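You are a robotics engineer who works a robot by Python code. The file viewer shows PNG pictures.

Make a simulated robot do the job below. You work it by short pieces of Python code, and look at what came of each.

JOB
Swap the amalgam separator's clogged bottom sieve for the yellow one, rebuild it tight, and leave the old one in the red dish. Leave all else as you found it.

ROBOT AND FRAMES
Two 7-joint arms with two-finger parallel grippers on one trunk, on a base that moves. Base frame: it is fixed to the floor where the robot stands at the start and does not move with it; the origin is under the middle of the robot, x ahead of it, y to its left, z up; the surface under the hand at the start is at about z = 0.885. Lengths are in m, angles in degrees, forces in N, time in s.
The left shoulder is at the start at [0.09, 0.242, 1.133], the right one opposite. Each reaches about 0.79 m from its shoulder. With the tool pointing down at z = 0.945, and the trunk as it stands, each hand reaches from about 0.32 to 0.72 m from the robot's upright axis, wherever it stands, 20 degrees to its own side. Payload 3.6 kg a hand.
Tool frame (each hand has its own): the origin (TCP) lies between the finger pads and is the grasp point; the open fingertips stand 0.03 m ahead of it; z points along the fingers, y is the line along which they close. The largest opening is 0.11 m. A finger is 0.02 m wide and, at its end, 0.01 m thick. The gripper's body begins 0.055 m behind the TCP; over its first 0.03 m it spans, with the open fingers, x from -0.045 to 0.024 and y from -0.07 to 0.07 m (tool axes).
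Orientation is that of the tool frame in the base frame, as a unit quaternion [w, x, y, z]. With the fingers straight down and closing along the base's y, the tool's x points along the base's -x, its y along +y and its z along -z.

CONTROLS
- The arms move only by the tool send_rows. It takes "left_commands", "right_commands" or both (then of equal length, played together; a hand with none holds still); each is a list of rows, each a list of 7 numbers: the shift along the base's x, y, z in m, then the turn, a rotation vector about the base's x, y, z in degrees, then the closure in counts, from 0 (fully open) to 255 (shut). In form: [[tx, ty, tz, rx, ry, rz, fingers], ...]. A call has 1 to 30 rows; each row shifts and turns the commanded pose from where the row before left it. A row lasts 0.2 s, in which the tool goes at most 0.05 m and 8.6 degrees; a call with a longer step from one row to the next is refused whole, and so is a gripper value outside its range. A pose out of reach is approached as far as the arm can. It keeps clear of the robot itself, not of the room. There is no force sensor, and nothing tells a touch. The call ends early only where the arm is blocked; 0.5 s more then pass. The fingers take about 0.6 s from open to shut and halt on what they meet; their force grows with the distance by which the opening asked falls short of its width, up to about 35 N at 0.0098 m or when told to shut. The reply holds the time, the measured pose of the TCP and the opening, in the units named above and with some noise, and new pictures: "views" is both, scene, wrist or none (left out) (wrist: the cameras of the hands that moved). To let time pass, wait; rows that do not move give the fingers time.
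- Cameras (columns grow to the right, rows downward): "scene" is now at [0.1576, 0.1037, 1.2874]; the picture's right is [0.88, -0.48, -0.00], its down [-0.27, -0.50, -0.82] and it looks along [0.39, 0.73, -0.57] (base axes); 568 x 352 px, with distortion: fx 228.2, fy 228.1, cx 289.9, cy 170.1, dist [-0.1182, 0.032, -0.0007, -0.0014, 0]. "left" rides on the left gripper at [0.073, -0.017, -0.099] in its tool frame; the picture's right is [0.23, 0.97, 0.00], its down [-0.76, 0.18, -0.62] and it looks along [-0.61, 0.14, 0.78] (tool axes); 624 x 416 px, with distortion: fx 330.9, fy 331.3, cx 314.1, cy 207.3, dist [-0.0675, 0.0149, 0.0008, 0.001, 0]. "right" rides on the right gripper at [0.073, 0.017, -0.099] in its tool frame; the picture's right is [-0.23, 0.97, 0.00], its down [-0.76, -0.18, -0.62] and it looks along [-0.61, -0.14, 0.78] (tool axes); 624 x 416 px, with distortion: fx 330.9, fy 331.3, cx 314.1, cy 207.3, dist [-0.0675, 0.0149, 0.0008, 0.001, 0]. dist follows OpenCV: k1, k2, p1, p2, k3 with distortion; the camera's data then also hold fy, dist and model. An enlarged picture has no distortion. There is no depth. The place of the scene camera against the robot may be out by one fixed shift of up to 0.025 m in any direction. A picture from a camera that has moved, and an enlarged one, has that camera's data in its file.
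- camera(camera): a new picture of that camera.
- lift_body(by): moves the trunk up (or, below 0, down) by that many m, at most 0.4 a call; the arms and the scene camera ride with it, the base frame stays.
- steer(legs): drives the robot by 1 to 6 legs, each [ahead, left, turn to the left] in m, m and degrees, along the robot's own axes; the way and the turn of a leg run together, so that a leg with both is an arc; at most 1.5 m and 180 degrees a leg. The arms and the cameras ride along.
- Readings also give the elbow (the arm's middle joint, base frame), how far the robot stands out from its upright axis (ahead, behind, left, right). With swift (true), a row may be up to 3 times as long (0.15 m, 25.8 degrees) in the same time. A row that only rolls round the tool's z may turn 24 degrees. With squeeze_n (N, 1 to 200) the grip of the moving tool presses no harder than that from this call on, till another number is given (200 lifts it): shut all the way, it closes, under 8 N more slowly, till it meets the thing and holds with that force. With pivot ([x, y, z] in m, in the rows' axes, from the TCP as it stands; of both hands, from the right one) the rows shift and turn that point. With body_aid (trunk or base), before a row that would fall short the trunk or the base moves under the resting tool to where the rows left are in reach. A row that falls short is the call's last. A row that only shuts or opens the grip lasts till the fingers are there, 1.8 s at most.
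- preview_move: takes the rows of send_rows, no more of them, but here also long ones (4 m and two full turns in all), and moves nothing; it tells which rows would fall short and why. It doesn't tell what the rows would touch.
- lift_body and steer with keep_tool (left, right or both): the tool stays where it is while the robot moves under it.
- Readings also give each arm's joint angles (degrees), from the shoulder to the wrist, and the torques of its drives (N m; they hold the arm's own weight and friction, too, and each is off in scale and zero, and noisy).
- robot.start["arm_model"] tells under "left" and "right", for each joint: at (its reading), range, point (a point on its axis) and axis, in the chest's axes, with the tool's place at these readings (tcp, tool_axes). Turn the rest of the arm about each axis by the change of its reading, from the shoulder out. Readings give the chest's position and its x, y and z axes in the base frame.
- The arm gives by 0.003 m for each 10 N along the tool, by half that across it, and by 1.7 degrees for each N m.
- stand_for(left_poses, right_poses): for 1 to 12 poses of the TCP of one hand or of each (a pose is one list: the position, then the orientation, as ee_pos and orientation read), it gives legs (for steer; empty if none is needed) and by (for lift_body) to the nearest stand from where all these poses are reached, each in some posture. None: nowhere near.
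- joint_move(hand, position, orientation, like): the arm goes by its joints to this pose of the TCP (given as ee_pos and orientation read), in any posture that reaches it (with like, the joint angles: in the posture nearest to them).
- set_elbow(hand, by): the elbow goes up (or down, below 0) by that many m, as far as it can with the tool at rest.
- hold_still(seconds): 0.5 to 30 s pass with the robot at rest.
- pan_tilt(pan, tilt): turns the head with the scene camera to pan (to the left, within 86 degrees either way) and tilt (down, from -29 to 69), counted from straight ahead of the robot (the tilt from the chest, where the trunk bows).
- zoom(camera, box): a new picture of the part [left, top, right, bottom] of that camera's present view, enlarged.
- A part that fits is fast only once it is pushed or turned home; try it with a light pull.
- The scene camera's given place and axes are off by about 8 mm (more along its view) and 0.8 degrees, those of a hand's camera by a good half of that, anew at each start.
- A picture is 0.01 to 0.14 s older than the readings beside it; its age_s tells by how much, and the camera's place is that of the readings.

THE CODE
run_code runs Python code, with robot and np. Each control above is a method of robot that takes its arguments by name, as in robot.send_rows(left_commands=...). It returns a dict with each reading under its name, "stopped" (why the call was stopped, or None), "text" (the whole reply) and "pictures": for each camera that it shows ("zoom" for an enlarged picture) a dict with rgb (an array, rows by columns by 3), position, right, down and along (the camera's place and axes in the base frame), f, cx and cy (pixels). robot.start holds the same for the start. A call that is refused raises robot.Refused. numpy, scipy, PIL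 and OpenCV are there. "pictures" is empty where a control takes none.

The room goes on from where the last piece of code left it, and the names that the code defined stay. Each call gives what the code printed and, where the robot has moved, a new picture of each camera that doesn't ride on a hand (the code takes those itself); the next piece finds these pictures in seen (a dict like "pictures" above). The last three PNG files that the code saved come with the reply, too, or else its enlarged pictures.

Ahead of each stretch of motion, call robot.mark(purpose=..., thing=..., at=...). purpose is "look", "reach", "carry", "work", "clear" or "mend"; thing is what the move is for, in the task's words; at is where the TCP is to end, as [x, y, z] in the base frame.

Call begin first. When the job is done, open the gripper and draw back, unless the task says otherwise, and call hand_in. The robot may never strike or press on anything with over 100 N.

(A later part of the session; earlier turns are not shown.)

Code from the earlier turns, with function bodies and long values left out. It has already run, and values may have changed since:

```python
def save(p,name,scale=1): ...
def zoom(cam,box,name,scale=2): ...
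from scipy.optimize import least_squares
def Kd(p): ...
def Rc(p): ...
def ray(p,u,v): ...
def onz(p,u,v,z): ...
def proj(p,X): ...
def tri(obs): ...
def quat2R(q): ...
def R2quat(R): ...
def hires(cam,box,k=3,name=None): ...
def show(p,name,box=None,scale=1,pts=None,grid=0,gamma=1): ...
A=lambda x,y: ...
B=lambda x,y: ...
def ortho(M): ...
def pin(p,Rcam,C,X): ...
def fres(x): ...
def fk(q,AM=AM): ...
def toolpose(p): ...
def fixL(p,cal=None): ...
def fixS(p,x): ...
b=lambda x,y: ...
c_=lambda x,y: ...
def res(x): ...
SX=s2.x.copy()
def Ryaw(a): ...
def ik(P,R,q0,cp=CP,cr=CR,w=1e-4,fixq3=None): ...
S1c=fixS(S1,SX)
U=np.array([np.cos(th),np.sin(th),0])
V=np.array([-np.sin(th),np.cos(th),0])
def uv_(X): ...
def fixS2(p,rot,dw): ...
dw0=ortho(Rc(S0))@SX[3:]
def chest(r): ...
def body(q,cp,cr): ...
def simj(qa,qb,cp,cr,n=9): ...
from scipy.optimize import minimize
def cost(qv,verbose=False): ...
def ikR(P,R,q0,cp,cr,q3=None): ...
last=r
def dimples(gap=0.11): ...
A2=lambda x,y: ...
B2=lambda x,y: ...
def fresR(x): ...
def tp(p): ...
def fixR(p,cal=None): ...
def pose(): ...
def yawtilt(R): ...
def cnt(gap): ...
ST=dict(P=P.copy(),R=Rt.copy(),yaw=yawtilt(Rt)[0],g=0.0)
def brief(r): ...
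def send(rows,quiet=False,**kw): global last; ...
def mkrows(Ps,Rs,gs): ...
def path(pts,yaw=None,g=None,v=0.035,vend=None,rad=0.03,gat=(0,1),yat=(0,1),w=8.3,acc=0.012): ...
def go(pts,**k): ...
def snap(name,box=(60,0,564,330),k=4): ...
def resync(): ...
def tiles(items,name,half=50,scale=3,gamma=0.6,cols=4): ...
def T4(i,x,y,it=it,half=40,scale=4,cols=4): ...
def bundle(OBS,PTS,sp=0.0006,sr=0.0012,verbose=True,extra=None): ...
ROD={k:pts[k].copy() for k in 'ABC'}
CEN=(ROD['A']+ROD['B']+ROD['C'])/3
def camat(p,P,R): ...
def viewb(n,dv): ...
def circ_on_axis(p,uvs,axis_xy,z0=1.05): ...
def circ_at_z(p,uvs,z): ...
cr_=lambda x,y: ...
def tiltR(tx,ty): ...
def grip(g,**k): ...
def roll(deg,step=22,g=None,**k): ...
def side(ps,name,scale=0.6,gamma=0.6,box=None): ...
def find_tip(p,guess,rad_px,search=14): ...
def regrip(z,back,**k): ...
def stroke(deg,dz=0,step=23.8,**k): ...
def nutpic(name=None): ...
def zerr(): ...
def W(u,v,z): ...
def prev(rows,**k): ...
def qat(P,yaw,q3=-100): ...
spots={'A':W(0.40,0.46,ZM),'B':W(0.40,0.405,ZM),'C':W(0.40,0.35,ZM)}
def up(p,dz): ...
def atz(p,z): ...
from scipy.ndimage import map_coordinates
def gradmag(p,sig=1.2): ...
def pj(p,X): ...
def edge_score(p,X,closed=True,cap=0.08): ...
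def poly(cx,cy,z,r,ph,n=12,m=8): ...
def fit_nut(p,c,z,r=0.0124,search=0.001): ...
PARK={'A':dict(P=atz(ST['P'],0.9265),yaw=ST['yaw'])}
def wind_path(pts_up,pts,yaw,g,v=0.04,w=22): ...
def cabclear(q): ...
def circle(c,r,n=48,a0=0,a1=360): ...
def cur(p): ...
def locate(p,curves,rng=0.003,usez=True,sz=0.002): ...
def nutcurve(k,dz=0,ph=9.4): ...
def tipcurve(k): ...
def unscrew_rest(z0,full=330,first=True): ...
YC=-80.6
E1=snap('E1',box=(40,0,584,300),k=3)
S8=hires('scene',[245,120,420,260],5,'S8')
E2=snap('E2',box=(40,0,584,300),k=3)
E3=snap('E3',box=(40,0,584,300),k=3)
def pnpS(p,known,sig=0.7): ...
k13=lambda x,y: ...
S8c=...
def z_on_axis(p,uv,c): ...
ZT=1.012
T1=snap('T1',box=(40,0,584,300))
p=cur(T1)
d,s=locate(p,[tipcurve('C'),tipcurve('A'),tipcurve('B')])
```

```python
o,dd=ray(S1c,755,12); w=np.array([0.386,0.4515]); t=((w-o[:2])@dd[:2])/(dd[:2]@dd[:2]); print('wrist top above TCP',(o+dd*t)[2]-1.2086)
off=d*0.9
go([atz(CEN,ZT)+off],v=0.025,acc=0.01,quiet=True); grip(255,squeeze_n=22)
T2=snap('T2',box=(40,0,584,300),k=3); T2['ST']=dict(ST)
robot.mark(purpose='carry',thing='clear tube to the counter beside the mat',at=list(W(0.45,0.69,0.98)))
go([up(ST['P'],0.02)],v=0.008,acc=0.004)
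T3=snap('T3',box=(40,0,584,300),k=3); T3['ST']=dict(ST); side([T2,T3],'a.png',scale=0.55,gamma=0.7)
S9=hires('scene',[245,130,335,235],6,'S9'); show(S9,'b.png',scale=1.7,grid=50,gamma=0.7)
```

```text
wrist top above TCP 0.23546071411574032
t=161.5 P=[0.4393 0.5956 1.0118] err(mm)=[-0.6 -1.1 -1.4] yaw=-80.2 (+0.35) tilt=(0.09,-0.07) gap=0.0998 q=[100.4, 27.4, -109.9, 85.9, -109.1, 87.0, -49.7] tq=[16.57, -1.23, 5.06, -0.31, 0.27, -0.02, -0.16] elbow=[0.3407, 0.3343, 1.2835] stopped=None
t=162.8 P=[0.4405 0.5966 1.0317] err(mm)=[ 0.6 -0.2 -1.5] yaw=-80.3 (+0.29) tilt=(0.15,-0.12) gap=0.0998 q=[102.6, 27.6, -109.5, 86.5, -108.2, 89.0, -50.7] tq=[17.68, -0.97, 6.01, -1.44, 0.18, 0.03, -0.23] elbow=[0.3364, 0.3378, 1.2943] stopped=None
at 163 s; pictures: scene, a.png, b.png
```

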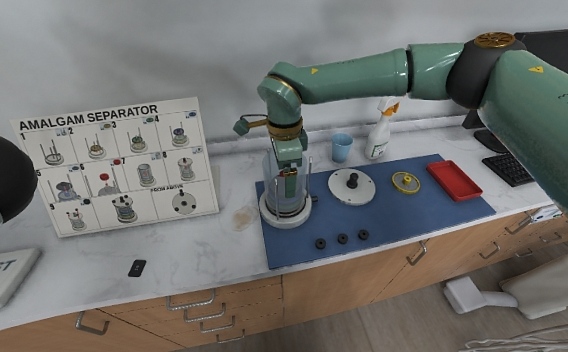

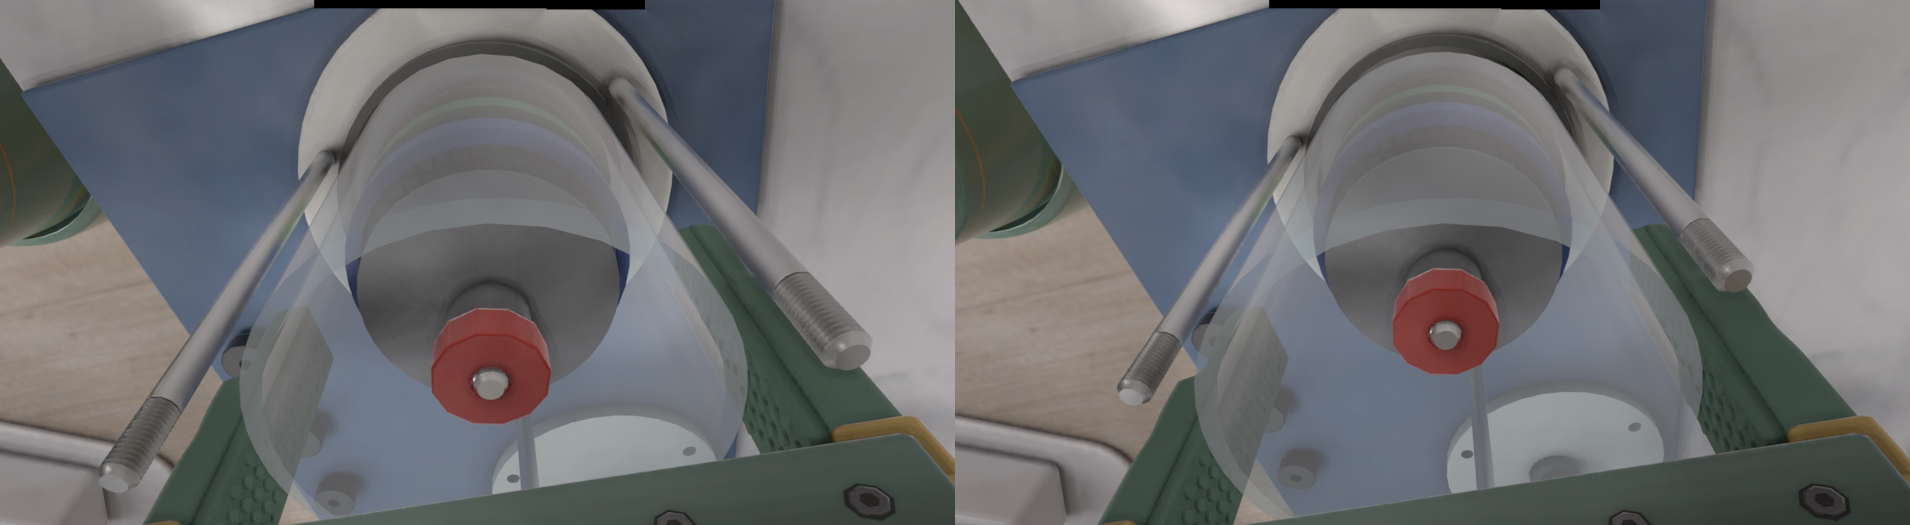

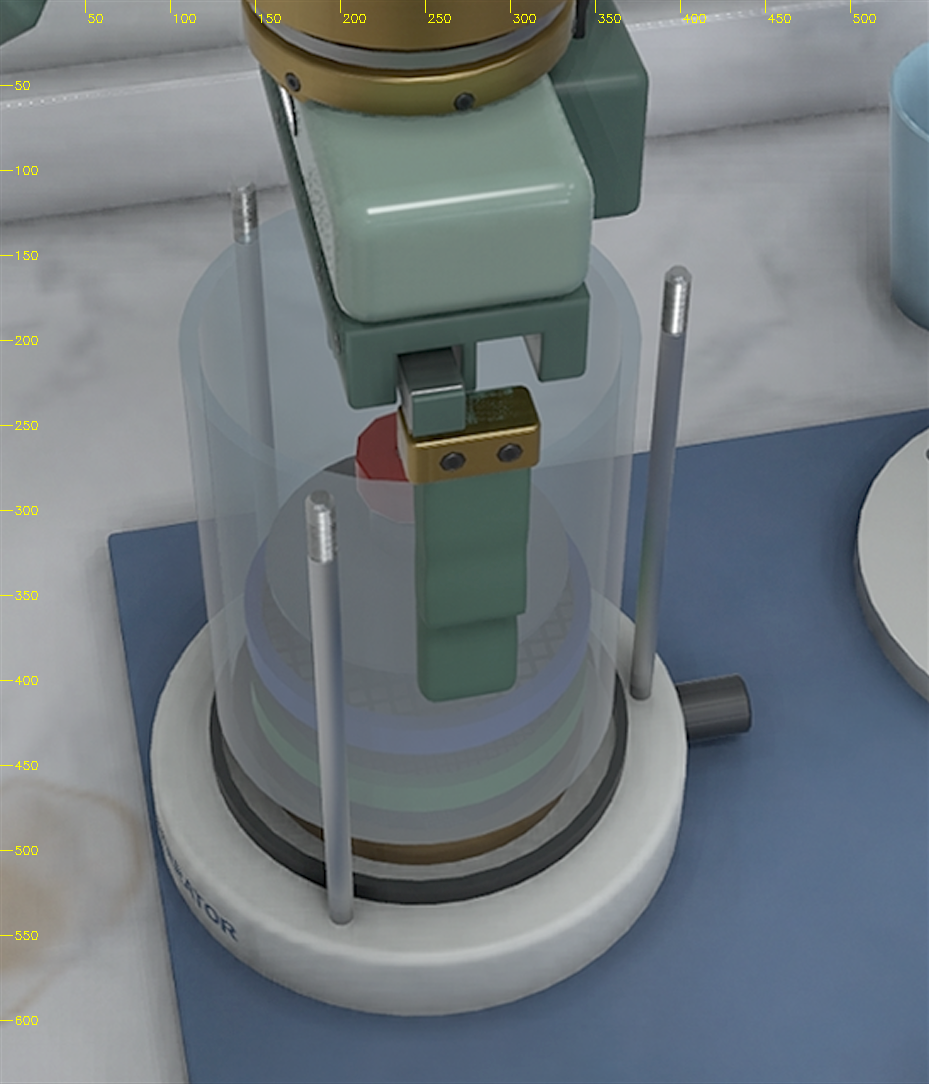

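```python
k17=lambda x,y:np.array([x,y])/1.7
S9c,_=pnpS(S9,[(ROD['C'],k17(244,188)),(ROD['A'],k17(319,496)),(ROD['B'],k17(678,272)),(atz(ROD['A'],0.918),k17(341,916)),(atz(ROD['B'],0.918),k17(641,693))])
def z_at_r(p,uv,c,r,near=True):
    o,d=ray(p,*uv); a=d[:2]@d[:2]; b=2*d[:2]@(o[:2]-c[:2]); cc=np.sum((o[:2]-c[:2])**2)-r*r; t=(-b+(-1 if near else 1)*np.sqrt(b*b-4*a*cc))/2/a; return (o+d*t)[2]
print('tube bottom now',z_at_r(S9c,k17(425,845),CEN,0.05))
go([atz(ST['P'],1.161)],v=0.025,acc=0.01)
S10=hires('scene',[225,0,365,200],5,'S10'); show(S10,'a.png',scale=1.2,gamma=0.7)
print(cabclear(last['right_joint angles']))
T4_=snap('T4',box=(40,0,584,300),k=3); show(T4_,'b.png',scale=0.7,gamma=0.7)
```

```text
pnp [ 0.462  -0.2377 -0.5378] [  3.7095  26.1945 -11.6523] [ 0.  -1.8  0.1  0.4 -0.5  1.   0.8 -0.5 -0.5  0.8]
tube bottom now 0.9382518675753888
t=164.7 P=[0.4404 0.5971 1.159 ] err(mm)=[ 0.5  0.3 -2. ] yaw=-80.4 (+0.20) tilt=(0.05,-0.12) gap=0.0998 q=[116.8, 27.5, -107.5, 84.8, -102.2, 102.8, -59.6] tq=[17.02, -1.83, 5.74, -2.59, 0.16, 0.01, -0.22] elbow=[0.3258, 0.3316, 1.3646] stopped=None
(np.float64(0.016), array([0.375, 0.274, 1.364]))
at 165 s; pictures: scene, a.png, b.png
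```

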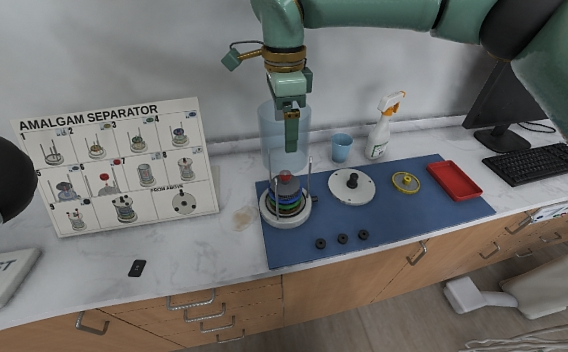

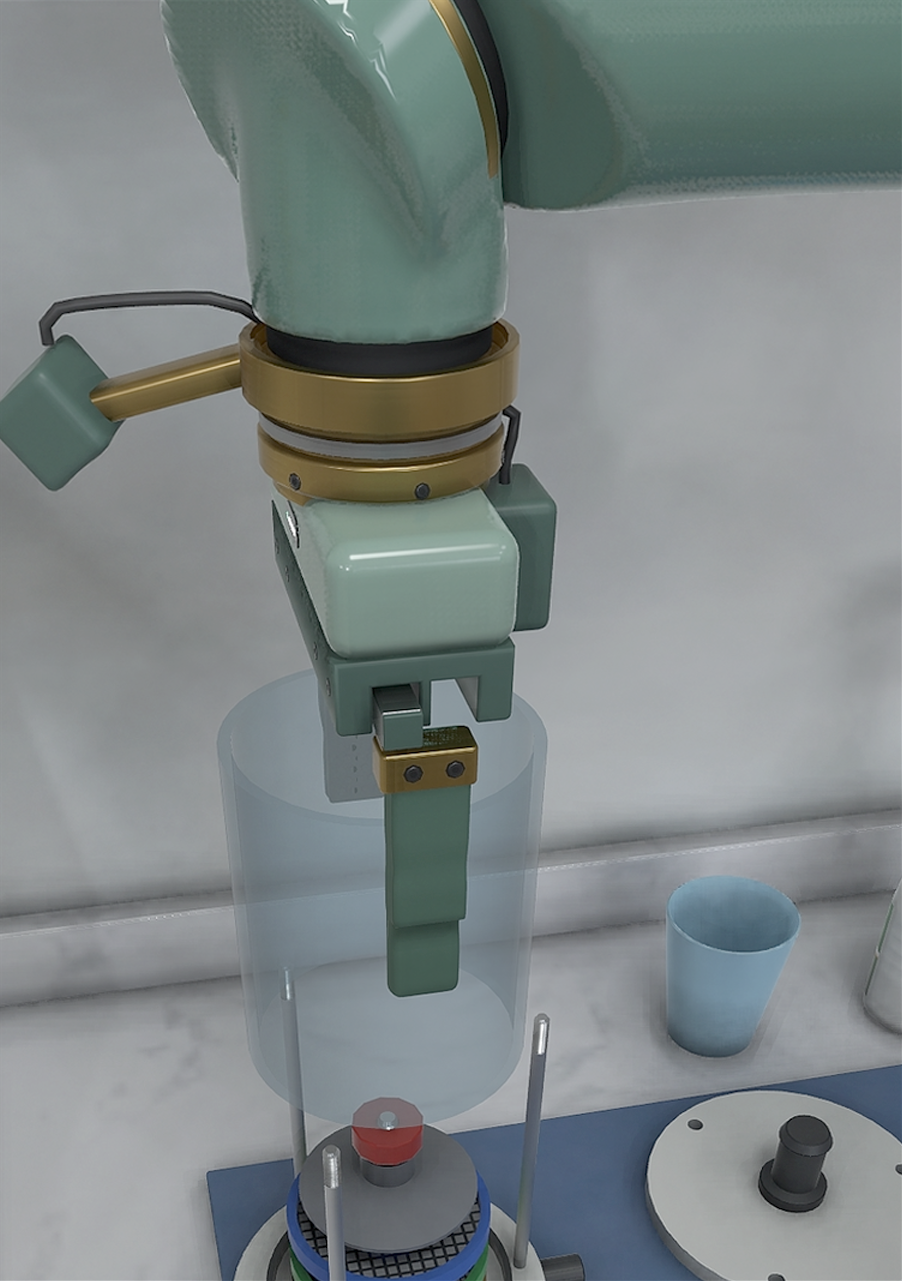

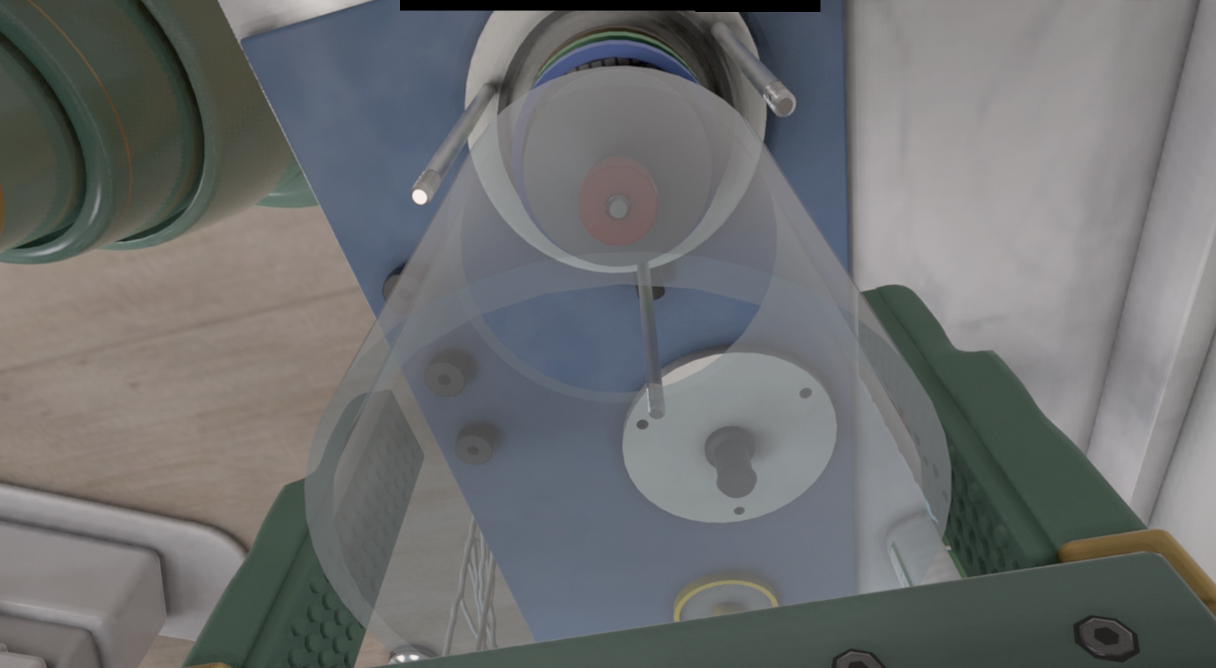

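```python
k12=lambda x,y:np.array([x,y])/1.2
S10c,_=pnpS(S10,[(ROD['C'],k12(289,971)),(ROD['A'],k12(332,1152)),(ROD['B'],k12(541,1019)),(atz(CEN,1.0225),k12(388,1117))])
zb=z_at_r(S10c,k12(395,1127),CEN,0.05); print('tube bottom',zb)
sp=W(0.45,0.69,0); spots['tube']=sp
rows=path([W(0.47,0.64,1.164),atz(sp,1.14),atz(sp,0.990)],rad=0.03,v=0.035,vend=0.004); prev(rows)
print(qat(atz(sp,0.98),YC,-110),qat(atz(sp,1.16),YC,-105))
if zb>1.0635:
    send(rows); print(zerr())
    S11=hires('scene',[175,130,335,280],4,'S11'); show(S11,'a.png',scale=1.5,gamma=0.7)
    T5=snap('T5',box=(40,0,584,300),k=3); show(T5,'b.png',scale=0.6,gamma=0.7)
```

```text
pnp [ 0.3149 -0.2906 -0.5039] [ 1.07   26.1832 -6.057 ] [-0.4 -1.5  0.3 -0.6 -0.4  1.6  0.5  0.6]
tube bottom 1.0671365189177986
14 every row is in reach
[  96.    1. -110.   77. -108.   84.  -31.] [ 117.    2. -105.   77.  -95.   99.  -41.]
t=167.8 P=[0.3331 0.7538 0.9883] err(mm)=[ 0.5  0.2 -1.7] yaw=-80.3 (+0.33) tilt=(0.07,-0.09) gap=0.0998 q=[96.2, 1.2, -108.4, 76.9, -109.5, 86.2, -31.6] tq=[17.47, -0.34, 5.7, -0.77, 0.05, -0.06, -0.17] elbow=[0.3171, 0.4794, 1.2606] stopped=None
-1.9465580152349116
at 168 s; pictures: scene, a.png, b.png
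```

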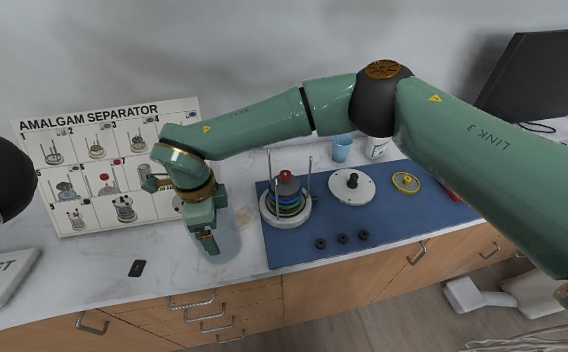

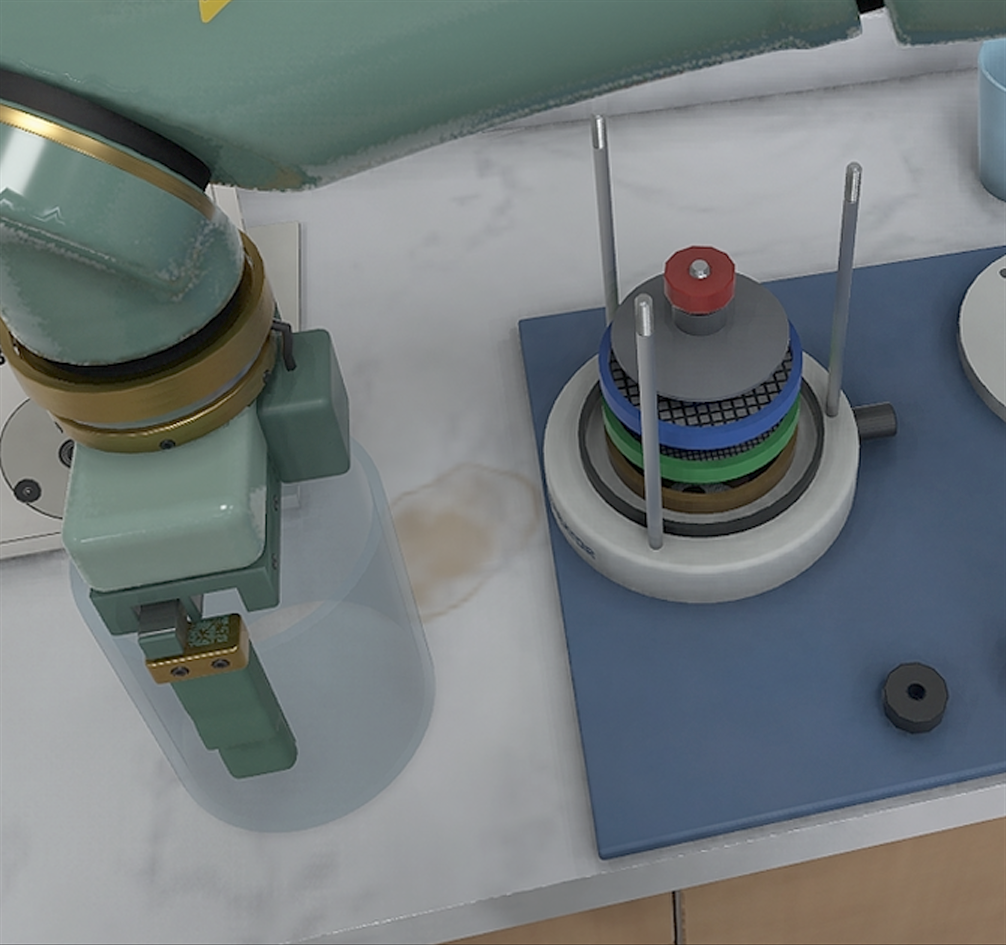

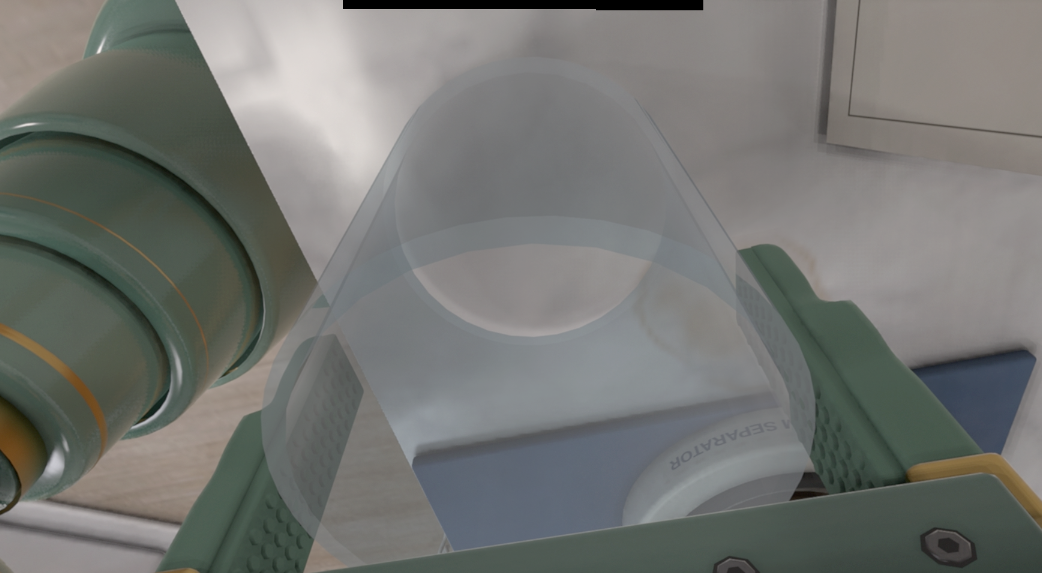

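```python
send([[0,0,-0.004,0,0,0,255]]*2); print(zerr())
for k in range(2):
    if last['right_joint torques'][0]<16.0 or zerr()>-0.7: break
    send([[0,0,-0.003,0,0,0,255]]); print(zerr())
T6=snap('T6',box=(40,0,584,300),k=3); T6['ST']=dict(ST); show(T6,'b.png',scale=0.6,gamma=0.7)
```

```text
t=168.5 P=[0.334  0.7531 0.9794] err(mm)=[ 1.4 -0.6 -2.6] yaw=-80.4 (+0.24) tilt=(0.00,-0.07) gap=0.0998 q=[95.2, 1.1, -108.8, 76.4, -109.9, 85.5, -31.4] tq=[17.4, -1.28, 5.68, -0.82, 0.07, -0.09, -0.19] elbow=[0.3164, 0.4798, 1.257] stopped=None
-2.5020600623300027
t=169.1 P=[0.3323 0.7529 0.9793] err(mm)=[-0.3 -0.7  0.3] yaw=-80.4 (+0.25) tilt=(0.01,-0.08) gap=0.0998 q=[95.2, 1.0, -108.8, 76.3, -110.0, 85.4, -31.3] tq=[15.17, -1.34, 4.28, -1.44, -0.17, -0.18, -0.19] elbow=[0.3164, 0.4798, 1.257] stopped=None
0.35334684516141746
at 169 s; pictures: scene, b.png
```

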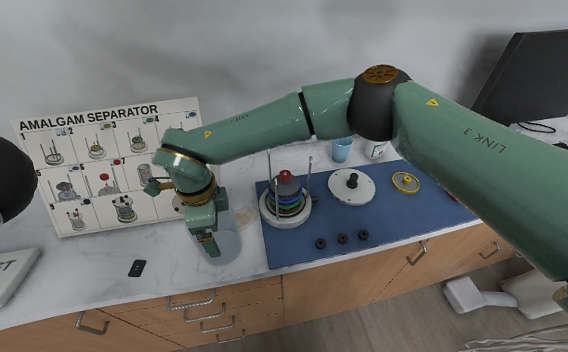

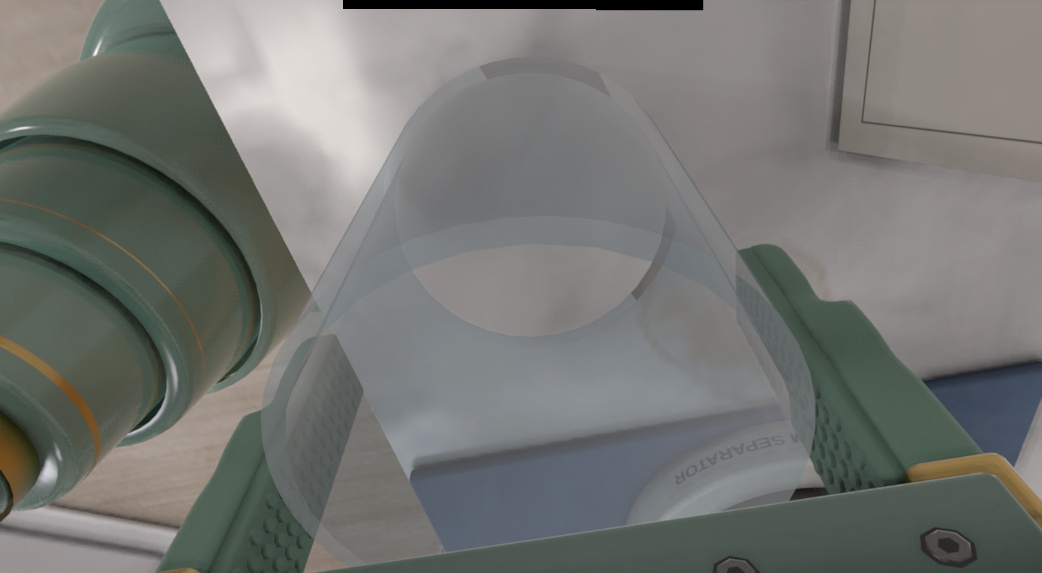

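```python
PARK['tube']=dict(P=ST['P'].copy(),yaw=ST['yaw'])
p=cur(T1); p=camat(T1,T1['ST']['P']-d,tp(T1)[1])
best=[]
for z in(1.019,1.020,1.021):
    for rr in (0.0128,0.0132,0.0136):
        c2,ph,s=fit_nut(p,CEN,z,rr); best.append((round(s,3),z,rr,np.round((c2-CEN)[:2]*1000,2),round(ph,1)))
for b_ in sorted(best,key=lambda b:-b[0])[:4]: print(b_)
k15=lambda x,y:np.array([x,y])/1.5
S11c,_=pnpS(S11,[(ROD['C'],k15(598,119)),(ROD['A'],k15(644,300)),(ROD['B'],k15(854,167)),(atz(ROD['A'],0.917),k15(656,544)),(atz(ROD['B'],0.917),k15(833,412)),(atz(CEN,1.0225),k15(700,266))])
show(S11c,'a.png',box=[380,150,570,370],scale=6,grid=20,gamma=0.7)
```

```text
(np.float64(0.28), 1.021, 0.0136, array([-0.08,  1.26]), np.float64(10.2))
(np.float64(0.262), 1.019, 0.0136, array([-0.08, -0.31]), np.float64(10.2))
(np.float64(0.262), 1.02, 0.0136, array([-0.1 ,  0.15]), np.float64(9.7))
(np.float64(0.233), 1.021, 0.0132, array([-0.2,  0.9]), np.float64(9.9))
pnp [ 0.0973 -0.2433 -0.4477] [ 4.1998 26.1696 -6.8082] [ 0.9 -1.9 -0.2  0.  -0.8  0.9  1.1 -0.  -1.2  1.4  0.1 -0.3]
at 169 s; pictures: a.png
```

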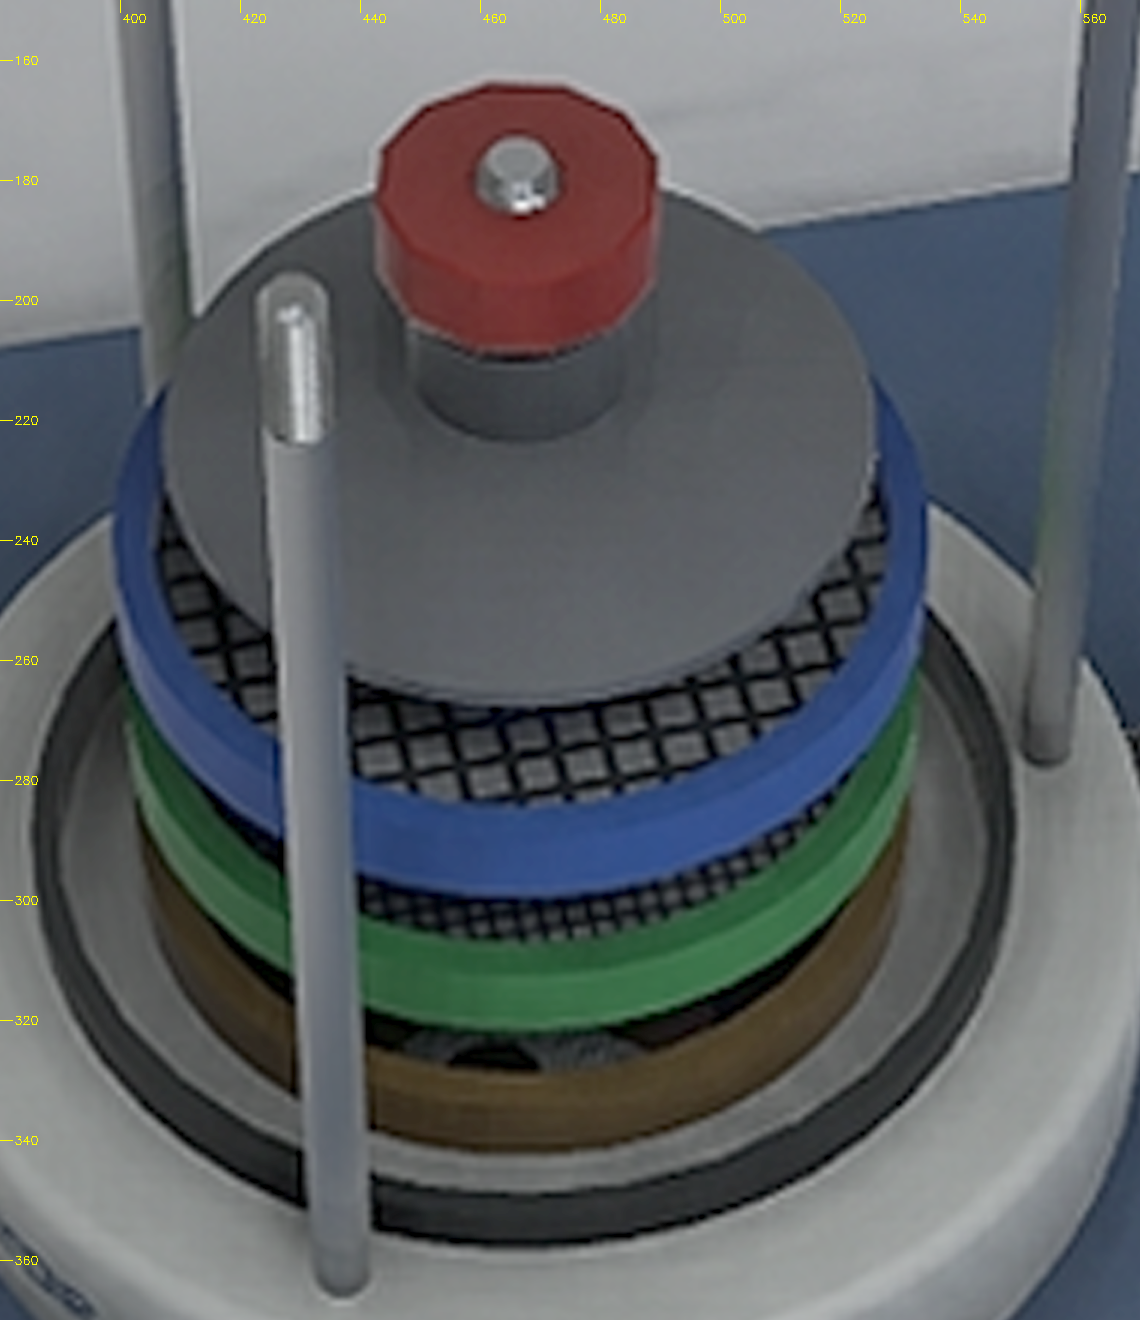

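```python
k6=lambda x,y:np.array([380+x/6,150+y/6])
print('red top',circ_on_axis(S11c,[k6(*q) for q in [(377,180),(660,175),(518,82),(518,280)]],CEN[:2],1.02),'bottom',z_at_r(S11c,k6(518,352),CEN,0.0134))
print('baffle hub foot',circ_on_axis(S11c,[k6(*q) for q in [(412,370),(628,370),(520,441),(450,420),(590,420)]],CEN[:2],0.995))
print('baffle rim',circ_on_axis(S11c,[k6(*q) for q in [(163,440),(877,430),(520,698),(300,225),(740,222),(760,620)]],CEN[:2],0.99))
print('blue rim top',circ_on_axis(S11c,[k6(*q) for q in [(112,540),(929,520),(520,843),(800,755),(200,740)]],CEN[:2],0.975))
for n,y in (('blue top',843),('blue bottom',898),('green top',978),('green bottom',1030),('brown top',1103),('brown bottom',1153)): print(n,z_at_r(S11c,k6(520,y),CEN,0.0425))
robot.mark(purpose='clear',thing='clear tube',at=list(up(ST['P'],0.08)))
send([[0,0,0.0015,0,0,0,255],[0,0,0,0,0,0,0]],quiet=True,squeeze_n=200)
T7=snap('T7',box=(40,0,584,300),k=3); T7['ST']=dict(ST)
ZR=1.0395
robot.mark(purpose='reach',thing='red nut on the centre rod',at=[*CEN[:2],ZR])
rows=wind_path([atz(ST['P'],1.055)],[atz(ST['P'],1.115),atz(CEN,1.112),atz(CEN,1.10)],-305,cnt(0.042)); prev(rows)
Q=ST['P']+np.cumsum(np.array(rows)[:,:3],0); print(np.c_[Q@U,Q@V,Q[:,2],ST['yaw']+np.cumsum(np.array(rows)[:,5]),np.array(rows)[:,6]].T.round(3))
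show(T7,'b.png',scale=0.5,gamma=0.7)
```

```text
red top (array([1.0202, 0.0136]), array([ 0.27, -0.15, -0.06, -0.06])) bottom 1.0100404795573117
baffle hub foot (array([0.9948, 0.0109]), array([ 0.34, -0.32,  0.18,  0.06, -0.27]))
baffle rim (array([0.986, 0.036]), array([ 0.45, -0.38,  0.49,  0.33, -0.29, -0.6 ]))
blue rim top (array([0.9706, 0.0422]), array([ 0.4 , -0.61, -0.17, -0.73,  1.11]))
blue top 0.9712571441704548
blue bottom 0.9625791429992473
green top 0.949600312500188
green bottom 0.940928660644724
brown top 0.9284282262127073
brown bottom 0.9196376619825256
16 every row is in reach
[[   0.45     0.45     0.45     0.45     0.458    0.467    0.478    0.489    0.499    0.508    0.515    0.521    0.526    0.528    0.53     0.53 ]
 [   0.69     0.69     0.69     0.69     0.673    0.653    0.63     0.606    0.584    0.565    0.549    0.536    0.525    0.52     0.518    0.518]
 [   0.992    1.016    1.052    1.091    1.107    1.114    1.114    1.114    1.113    1.113    1.113    1.112    1.112    1.109    1.105    1.1  ]
 [ -80.6    -80.6    -80.6    -80.6    -90.8   -111.2   -131.6   -152.    -172.4   -192.8   -213.2   -233.6   -254.    -274.4   -294.8   -305.   ]
 [   0.       0.       0.       0.       0.      14.331   28.661   42.992   57.322   71.653   85.983  100.314  114.645  128.975  143.306  157.636]]
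at 170 s; pictures: scene, b.png
```

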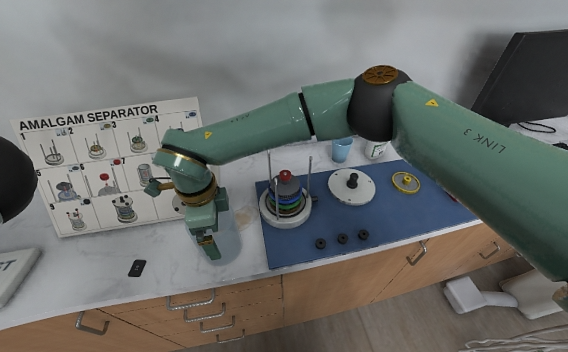

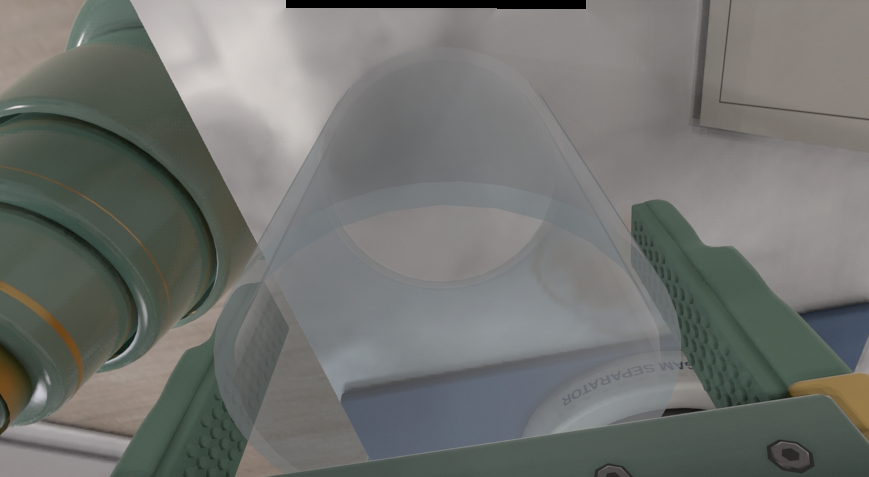

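```python
send(rows,swift=True)
CT=atz(CEN,1.0225)
N1=snap('N1',box=(40,0,584,300)); N1['ST']=dict(ST); p=cur(N1); d,s=locate(p,[tipcurve('A'),tipcurve('B'),circle(CT,0.002,32),poly(*CEN[:2],1.020,0.0135,9.7)]); print('tool true - cmd',-d*1000,s)
show(p,'a.png',scale=0.7,gamma=0.7,pts=pj(p,np.vstack([tipcurve('B')[::3],tipcurve('A')[::3],tipcurve('C')[::3],poly(*CEN[:2],1.020,0.0135,9.7)[::2]])+d))
```

```text
t=173.5 P=[0.4394 0.5952 1.0967] err(mm)=[ 0.5 -1.4 -3.3] yaw=-305.1 (-0.08) tilt=(-0.15,0.16) gap=0.0426 q=[96.2, 30.0, -88.3, 87.0, -125.8, 112.9, 163.7] tq=[17.51, -0.81, 5.66, -0.06, 0.21, 0.06, -0.23] elbow=[0.3378, 0.3234, 1.2753] stopped=None
tool true - cmd [-1.6771 -0.2965 -0.0998] 0.15934131351376002
at 173 s; pictures: scene, a.png
```

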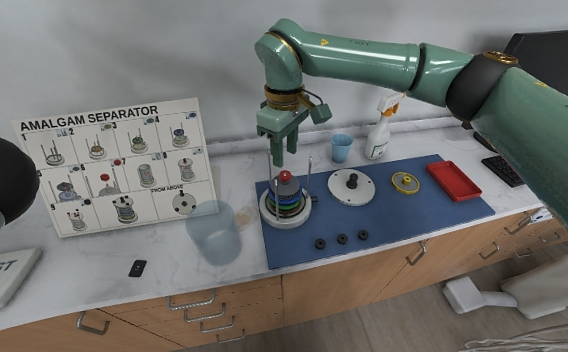

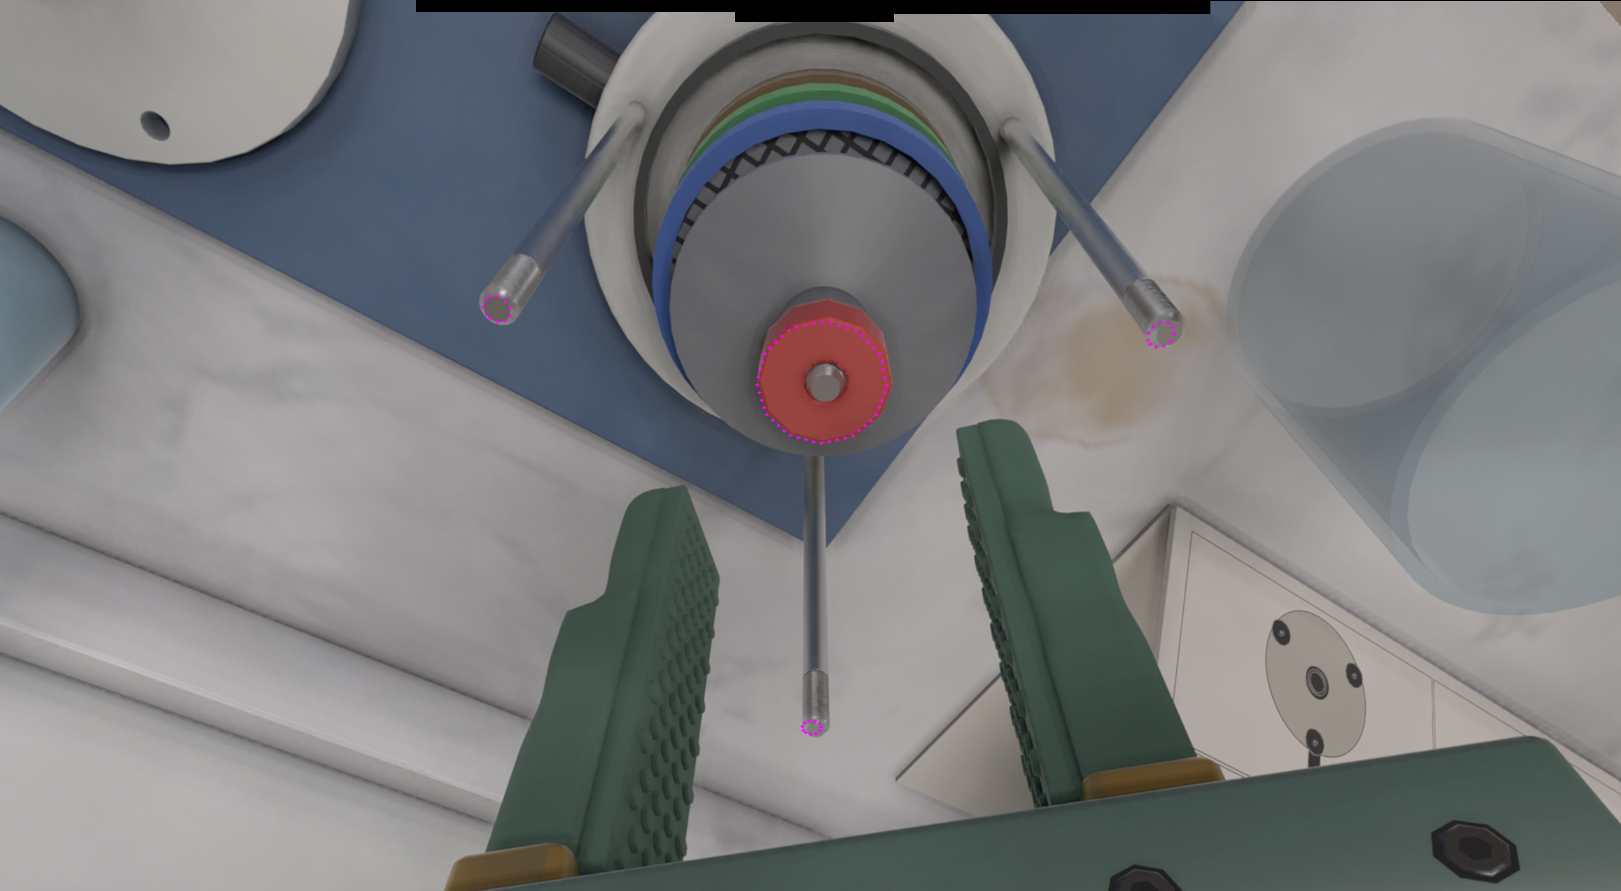

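```python
def edge_score_many(p,X,Ds,cap=0.08):
    n=len(X); uv=pj(p,(X[None]+Ds[:,None]).reshape(-1,3)).reshape(len(Ds),n,2)
    t=np.roll(uv[0],-1,0)-np.roll(uv[0],1,0); t/=np.linalg.norm(t,axis=1)[:,None]+1e-9; gx,gy=gradmag(p); s=0
    co=[uv[...,1].ravel(),uv[...,0].ravel()]
    for k in range(3): s=s+(map_coordinates(gx[...,k],co,order=1).reshape(-1,n)*t[:,1]-map_coordinates(gy[...,k],co,order=1).reshape(-1,n)*t[:,0])**2
    return np.sqrt(np.minimum(np.sqrt(s/3),cap)).mean(1)
def locate(p,curves,rng=0.003,zr=(-0.001,0.0035),usez=True):
    g=np.arange(-rng,rng+1e-9,0.0003); gz=np.arange(zr[0],zr[1]+1e-9,0.0005) if usez else [0.]
    Ds=np.array([[a,b,c_] for a in g for b in g for c_ in gz]); sc=np.mean([edge_score_many(p,X,Ds) for X in curves],0)
    best=None; n=3 if usez else 2
    for i in np.argsort(-sc)[:4]:
        x0=Ds[i][:n]*1000; f=lambda x:-np.mean([edge_score(p,X+np.r_[x,0][:3]/1000) for X in curves])
        s=minimize(f,x0,method='Nelder-Mead',options=dict(initial_simplex=x0+np.vstack([np.zeros(n),np.eye(n)*0.2]),xatol=0.01,fatol=1e-6))
        if best is None or s.fun<best.fun: best=s
    return np.r_[best.x,0][:3]/1000,-best.fun
cur_=[tipcurve('A'),tipcurve('B'),tipcurve('C'),circle(CT,0.0023,32),poly(*CEN[:2],1.020,0.0135,9.7)]
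d,s=locate(p,cur_); print(-d*1000,s)
tiles([(p,*pj(p,X.mean(0)+d)[0],'',pj(p,X[::2]+d)) for X in cur_[:3]]+[(p,*pj(p,CT+d)[0],'',pj(p,np.vstack(cur_[3:])[::2]+d))],'a.png',half=110,scale=2)
```

```text
[-0.6315 -0.2654 -1.8064] 0.18840347085982906
at 173 s; pictures: a.png
```

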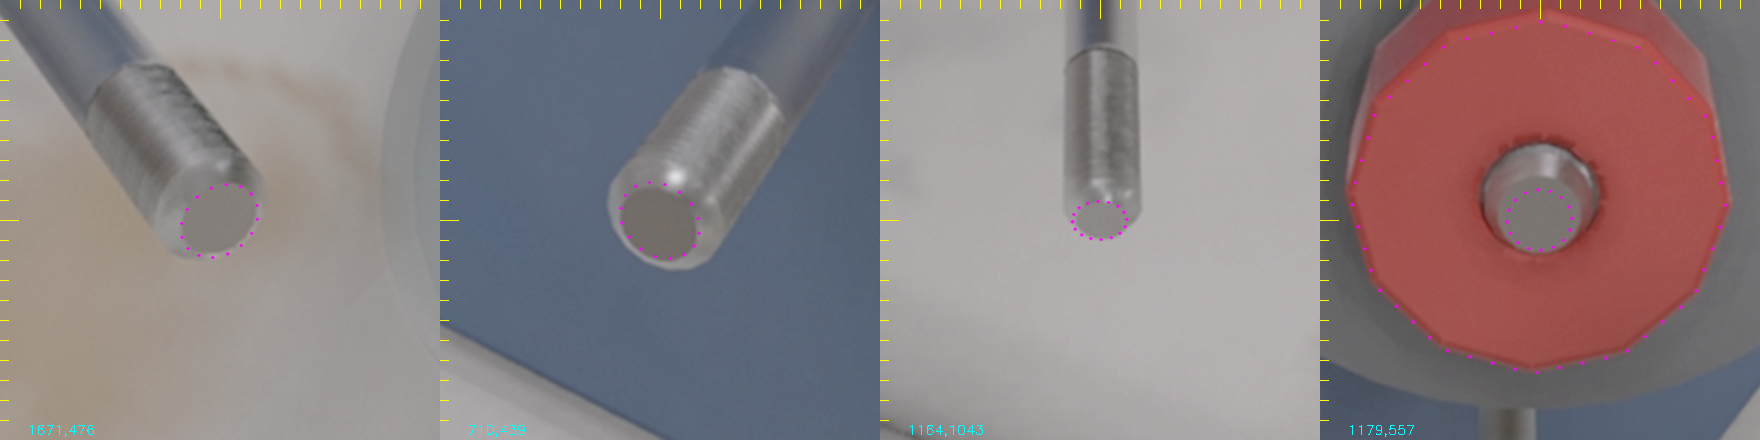

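```python
off=d*0.95; ZR=1.039
go([atz(CEN,ZR)+off],v=0.022,acc=0.01,g=cnt(0.038),quiet=True); grip(255)
OPEN_N=cnt(0.036)
robot.mark(purpose='work',thing='unscrew the red nut',at=[*CEN[:2],ZR+0.005])
Ga=nutpic(); z0=ST['P'][2]; e0=zerr(); PIT=0.00125
stroke(330); turn=330; Gb=nutpic()
regrip(z0+turn/360*PIT,-330,quiet=True); stroke(330,quiet=True); turn+=330
regrip(z0+turn/360*PIT,-330,quiet=True); Gc=nutpic(); stroke(330,dz=0.0035); turn+=330; Gd=nutpic()
print(e0,zerr()); side([Ga,Gb,Gc,Gd],'a.png',scale=1.2,box=[410,180,790,560])
```

```text
t=175.7 P=[0.4396 0.5957 1.0387] err(mm)=[ 0.  -1.2 -2. ] yaw=-304.7 (+0.31) tilt=(-0.32,-0.00) gap=0.0268 q=[89.5, 29.7, -89.0, 86.3, -128.3, 106.9, 165.9] tq=[17.44, -1.7, 6.34, -0.04, -0.04, -0.24, -0.19] elbow=[0.3389, 0.3251, 1.2406] stopped=None
t=179.0 P=[0.4392 0.5958 1.0403] err(mm)=[-0.4 -1.1 -0.4] yaw=25.4 (+0.42) tilt=(-0.15,-0.00) gap=0.0268 q=[107.8, 26.0, -116.6, 86.5, -100.3, 83.6, -155.7] tq=[16.76, -1.87, 4.85, -2.03, 0.04, -0.15, -0.24] elbow=[0.3397, 0.3407, 1.3192] stopped=None
t=194.5 P=[0.4403 0.5957 1.0427] err(mm)=[ 0.7 -1.2 -3.8] yaw=25.6 (+0.62) tilt=(-0.05,0.25) gap=0.0255 q=[109.2, 26.5, -116.6, 87.5, -99.8, 83.8, -155.6] tq=[18.52, -0.49, 6.06, -1.7, 0.14, 0.18, -0.24] elbow=[0.3365, 0.3359, 1.32] stopped=None
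-2.270332630315064 -3.5030222347685047
at 194 s; pictures: scene, a.png
```

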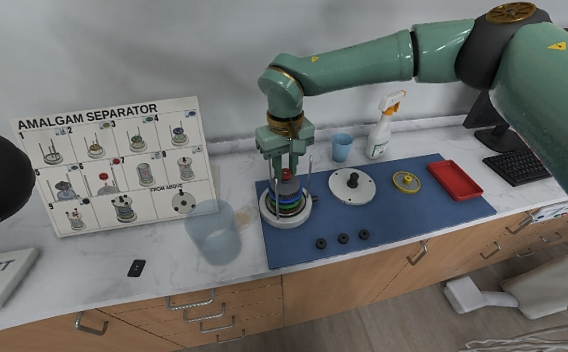

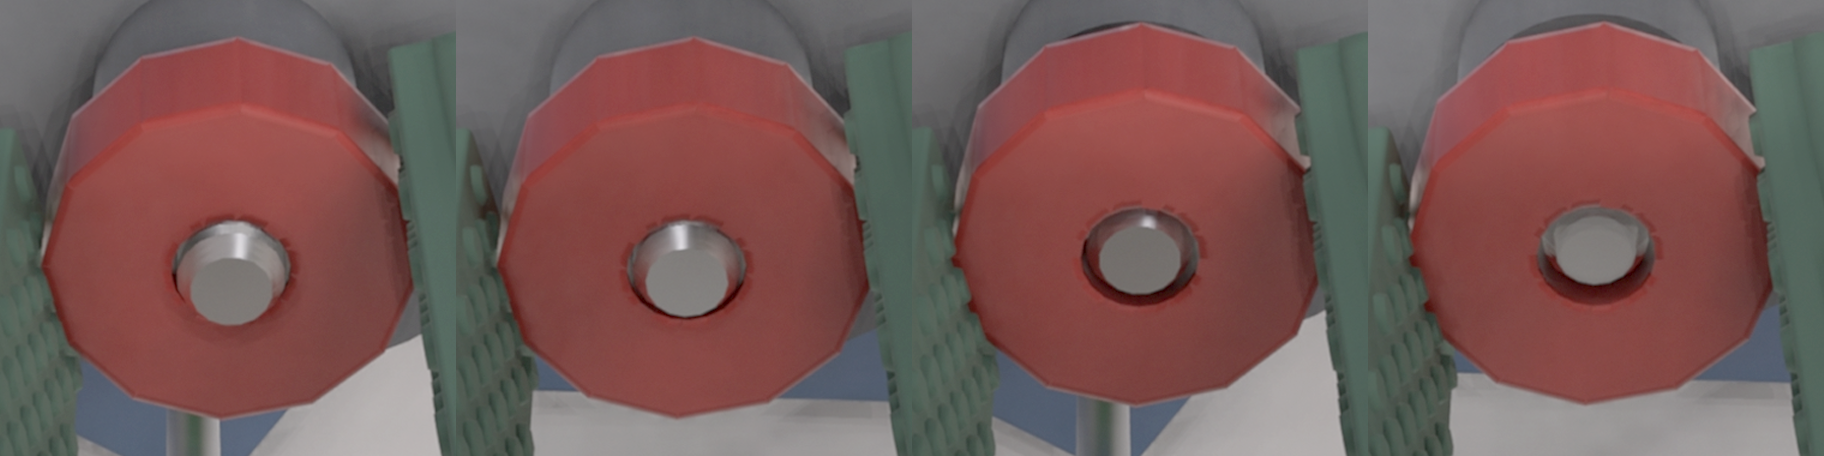

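```python
regrip(z0+turn/360*PIT-0.0007,-330,quiet=True); Ga=nutpic(); stroke(330,dz=0.004); turn+=330; Gb=nutpic(); e=zerr(); print(turn,e)
hist=[Ga,Gb]
if e<-2.9:
    regrip(z0+turn/360*PIT-0.0007,-180,quiet=True); Gc=nutpic(); stroke(160,dz=0.004); turn+=160; Gd=nutpic(); print(turn,zerr()); hist+=[Gc,Gd]
side(hist,'a.png',scale=1.2,box=[410,180,790,560])
```

```text
t=202.2 P=[0.439  0.5976 1.0429] err(mm)=[-0.5  0.7 -4.6] yaw=25.4 (+0.40) tilt=(-0.07,0.19) gap=0.0268 q=[109.0, 26.3, -116.7, 87.1, -99.9, 83.9, -155.5] tq=[20.45, -0.81, 6.75, -1.56, 0.21, 0.33, -0.17] elbow=[0.3348, 0.3408, 1.3201] stopped=None
1320 -3.7686050675425076
t=207.5 P=[0.4397 0.5956 1.0468] err(mm)=[ 0.2 -1.3 -1.8] yaw=5.4 (+0.37) tilt=(0.15,-0.17) gap=0.0266 q=[108.8, 26.5, -115.5, 87.1, -101.0, 85.4, -135.9] tq=[17.09, -1.23, 5.03, -1.61, 0.2, 0.22, -0.2] elbow=[0.3391, 0.3386, 1.3197] stopped=None
1480 -1.5878155787443227
at 207 s; pictures: scene, a.png
```

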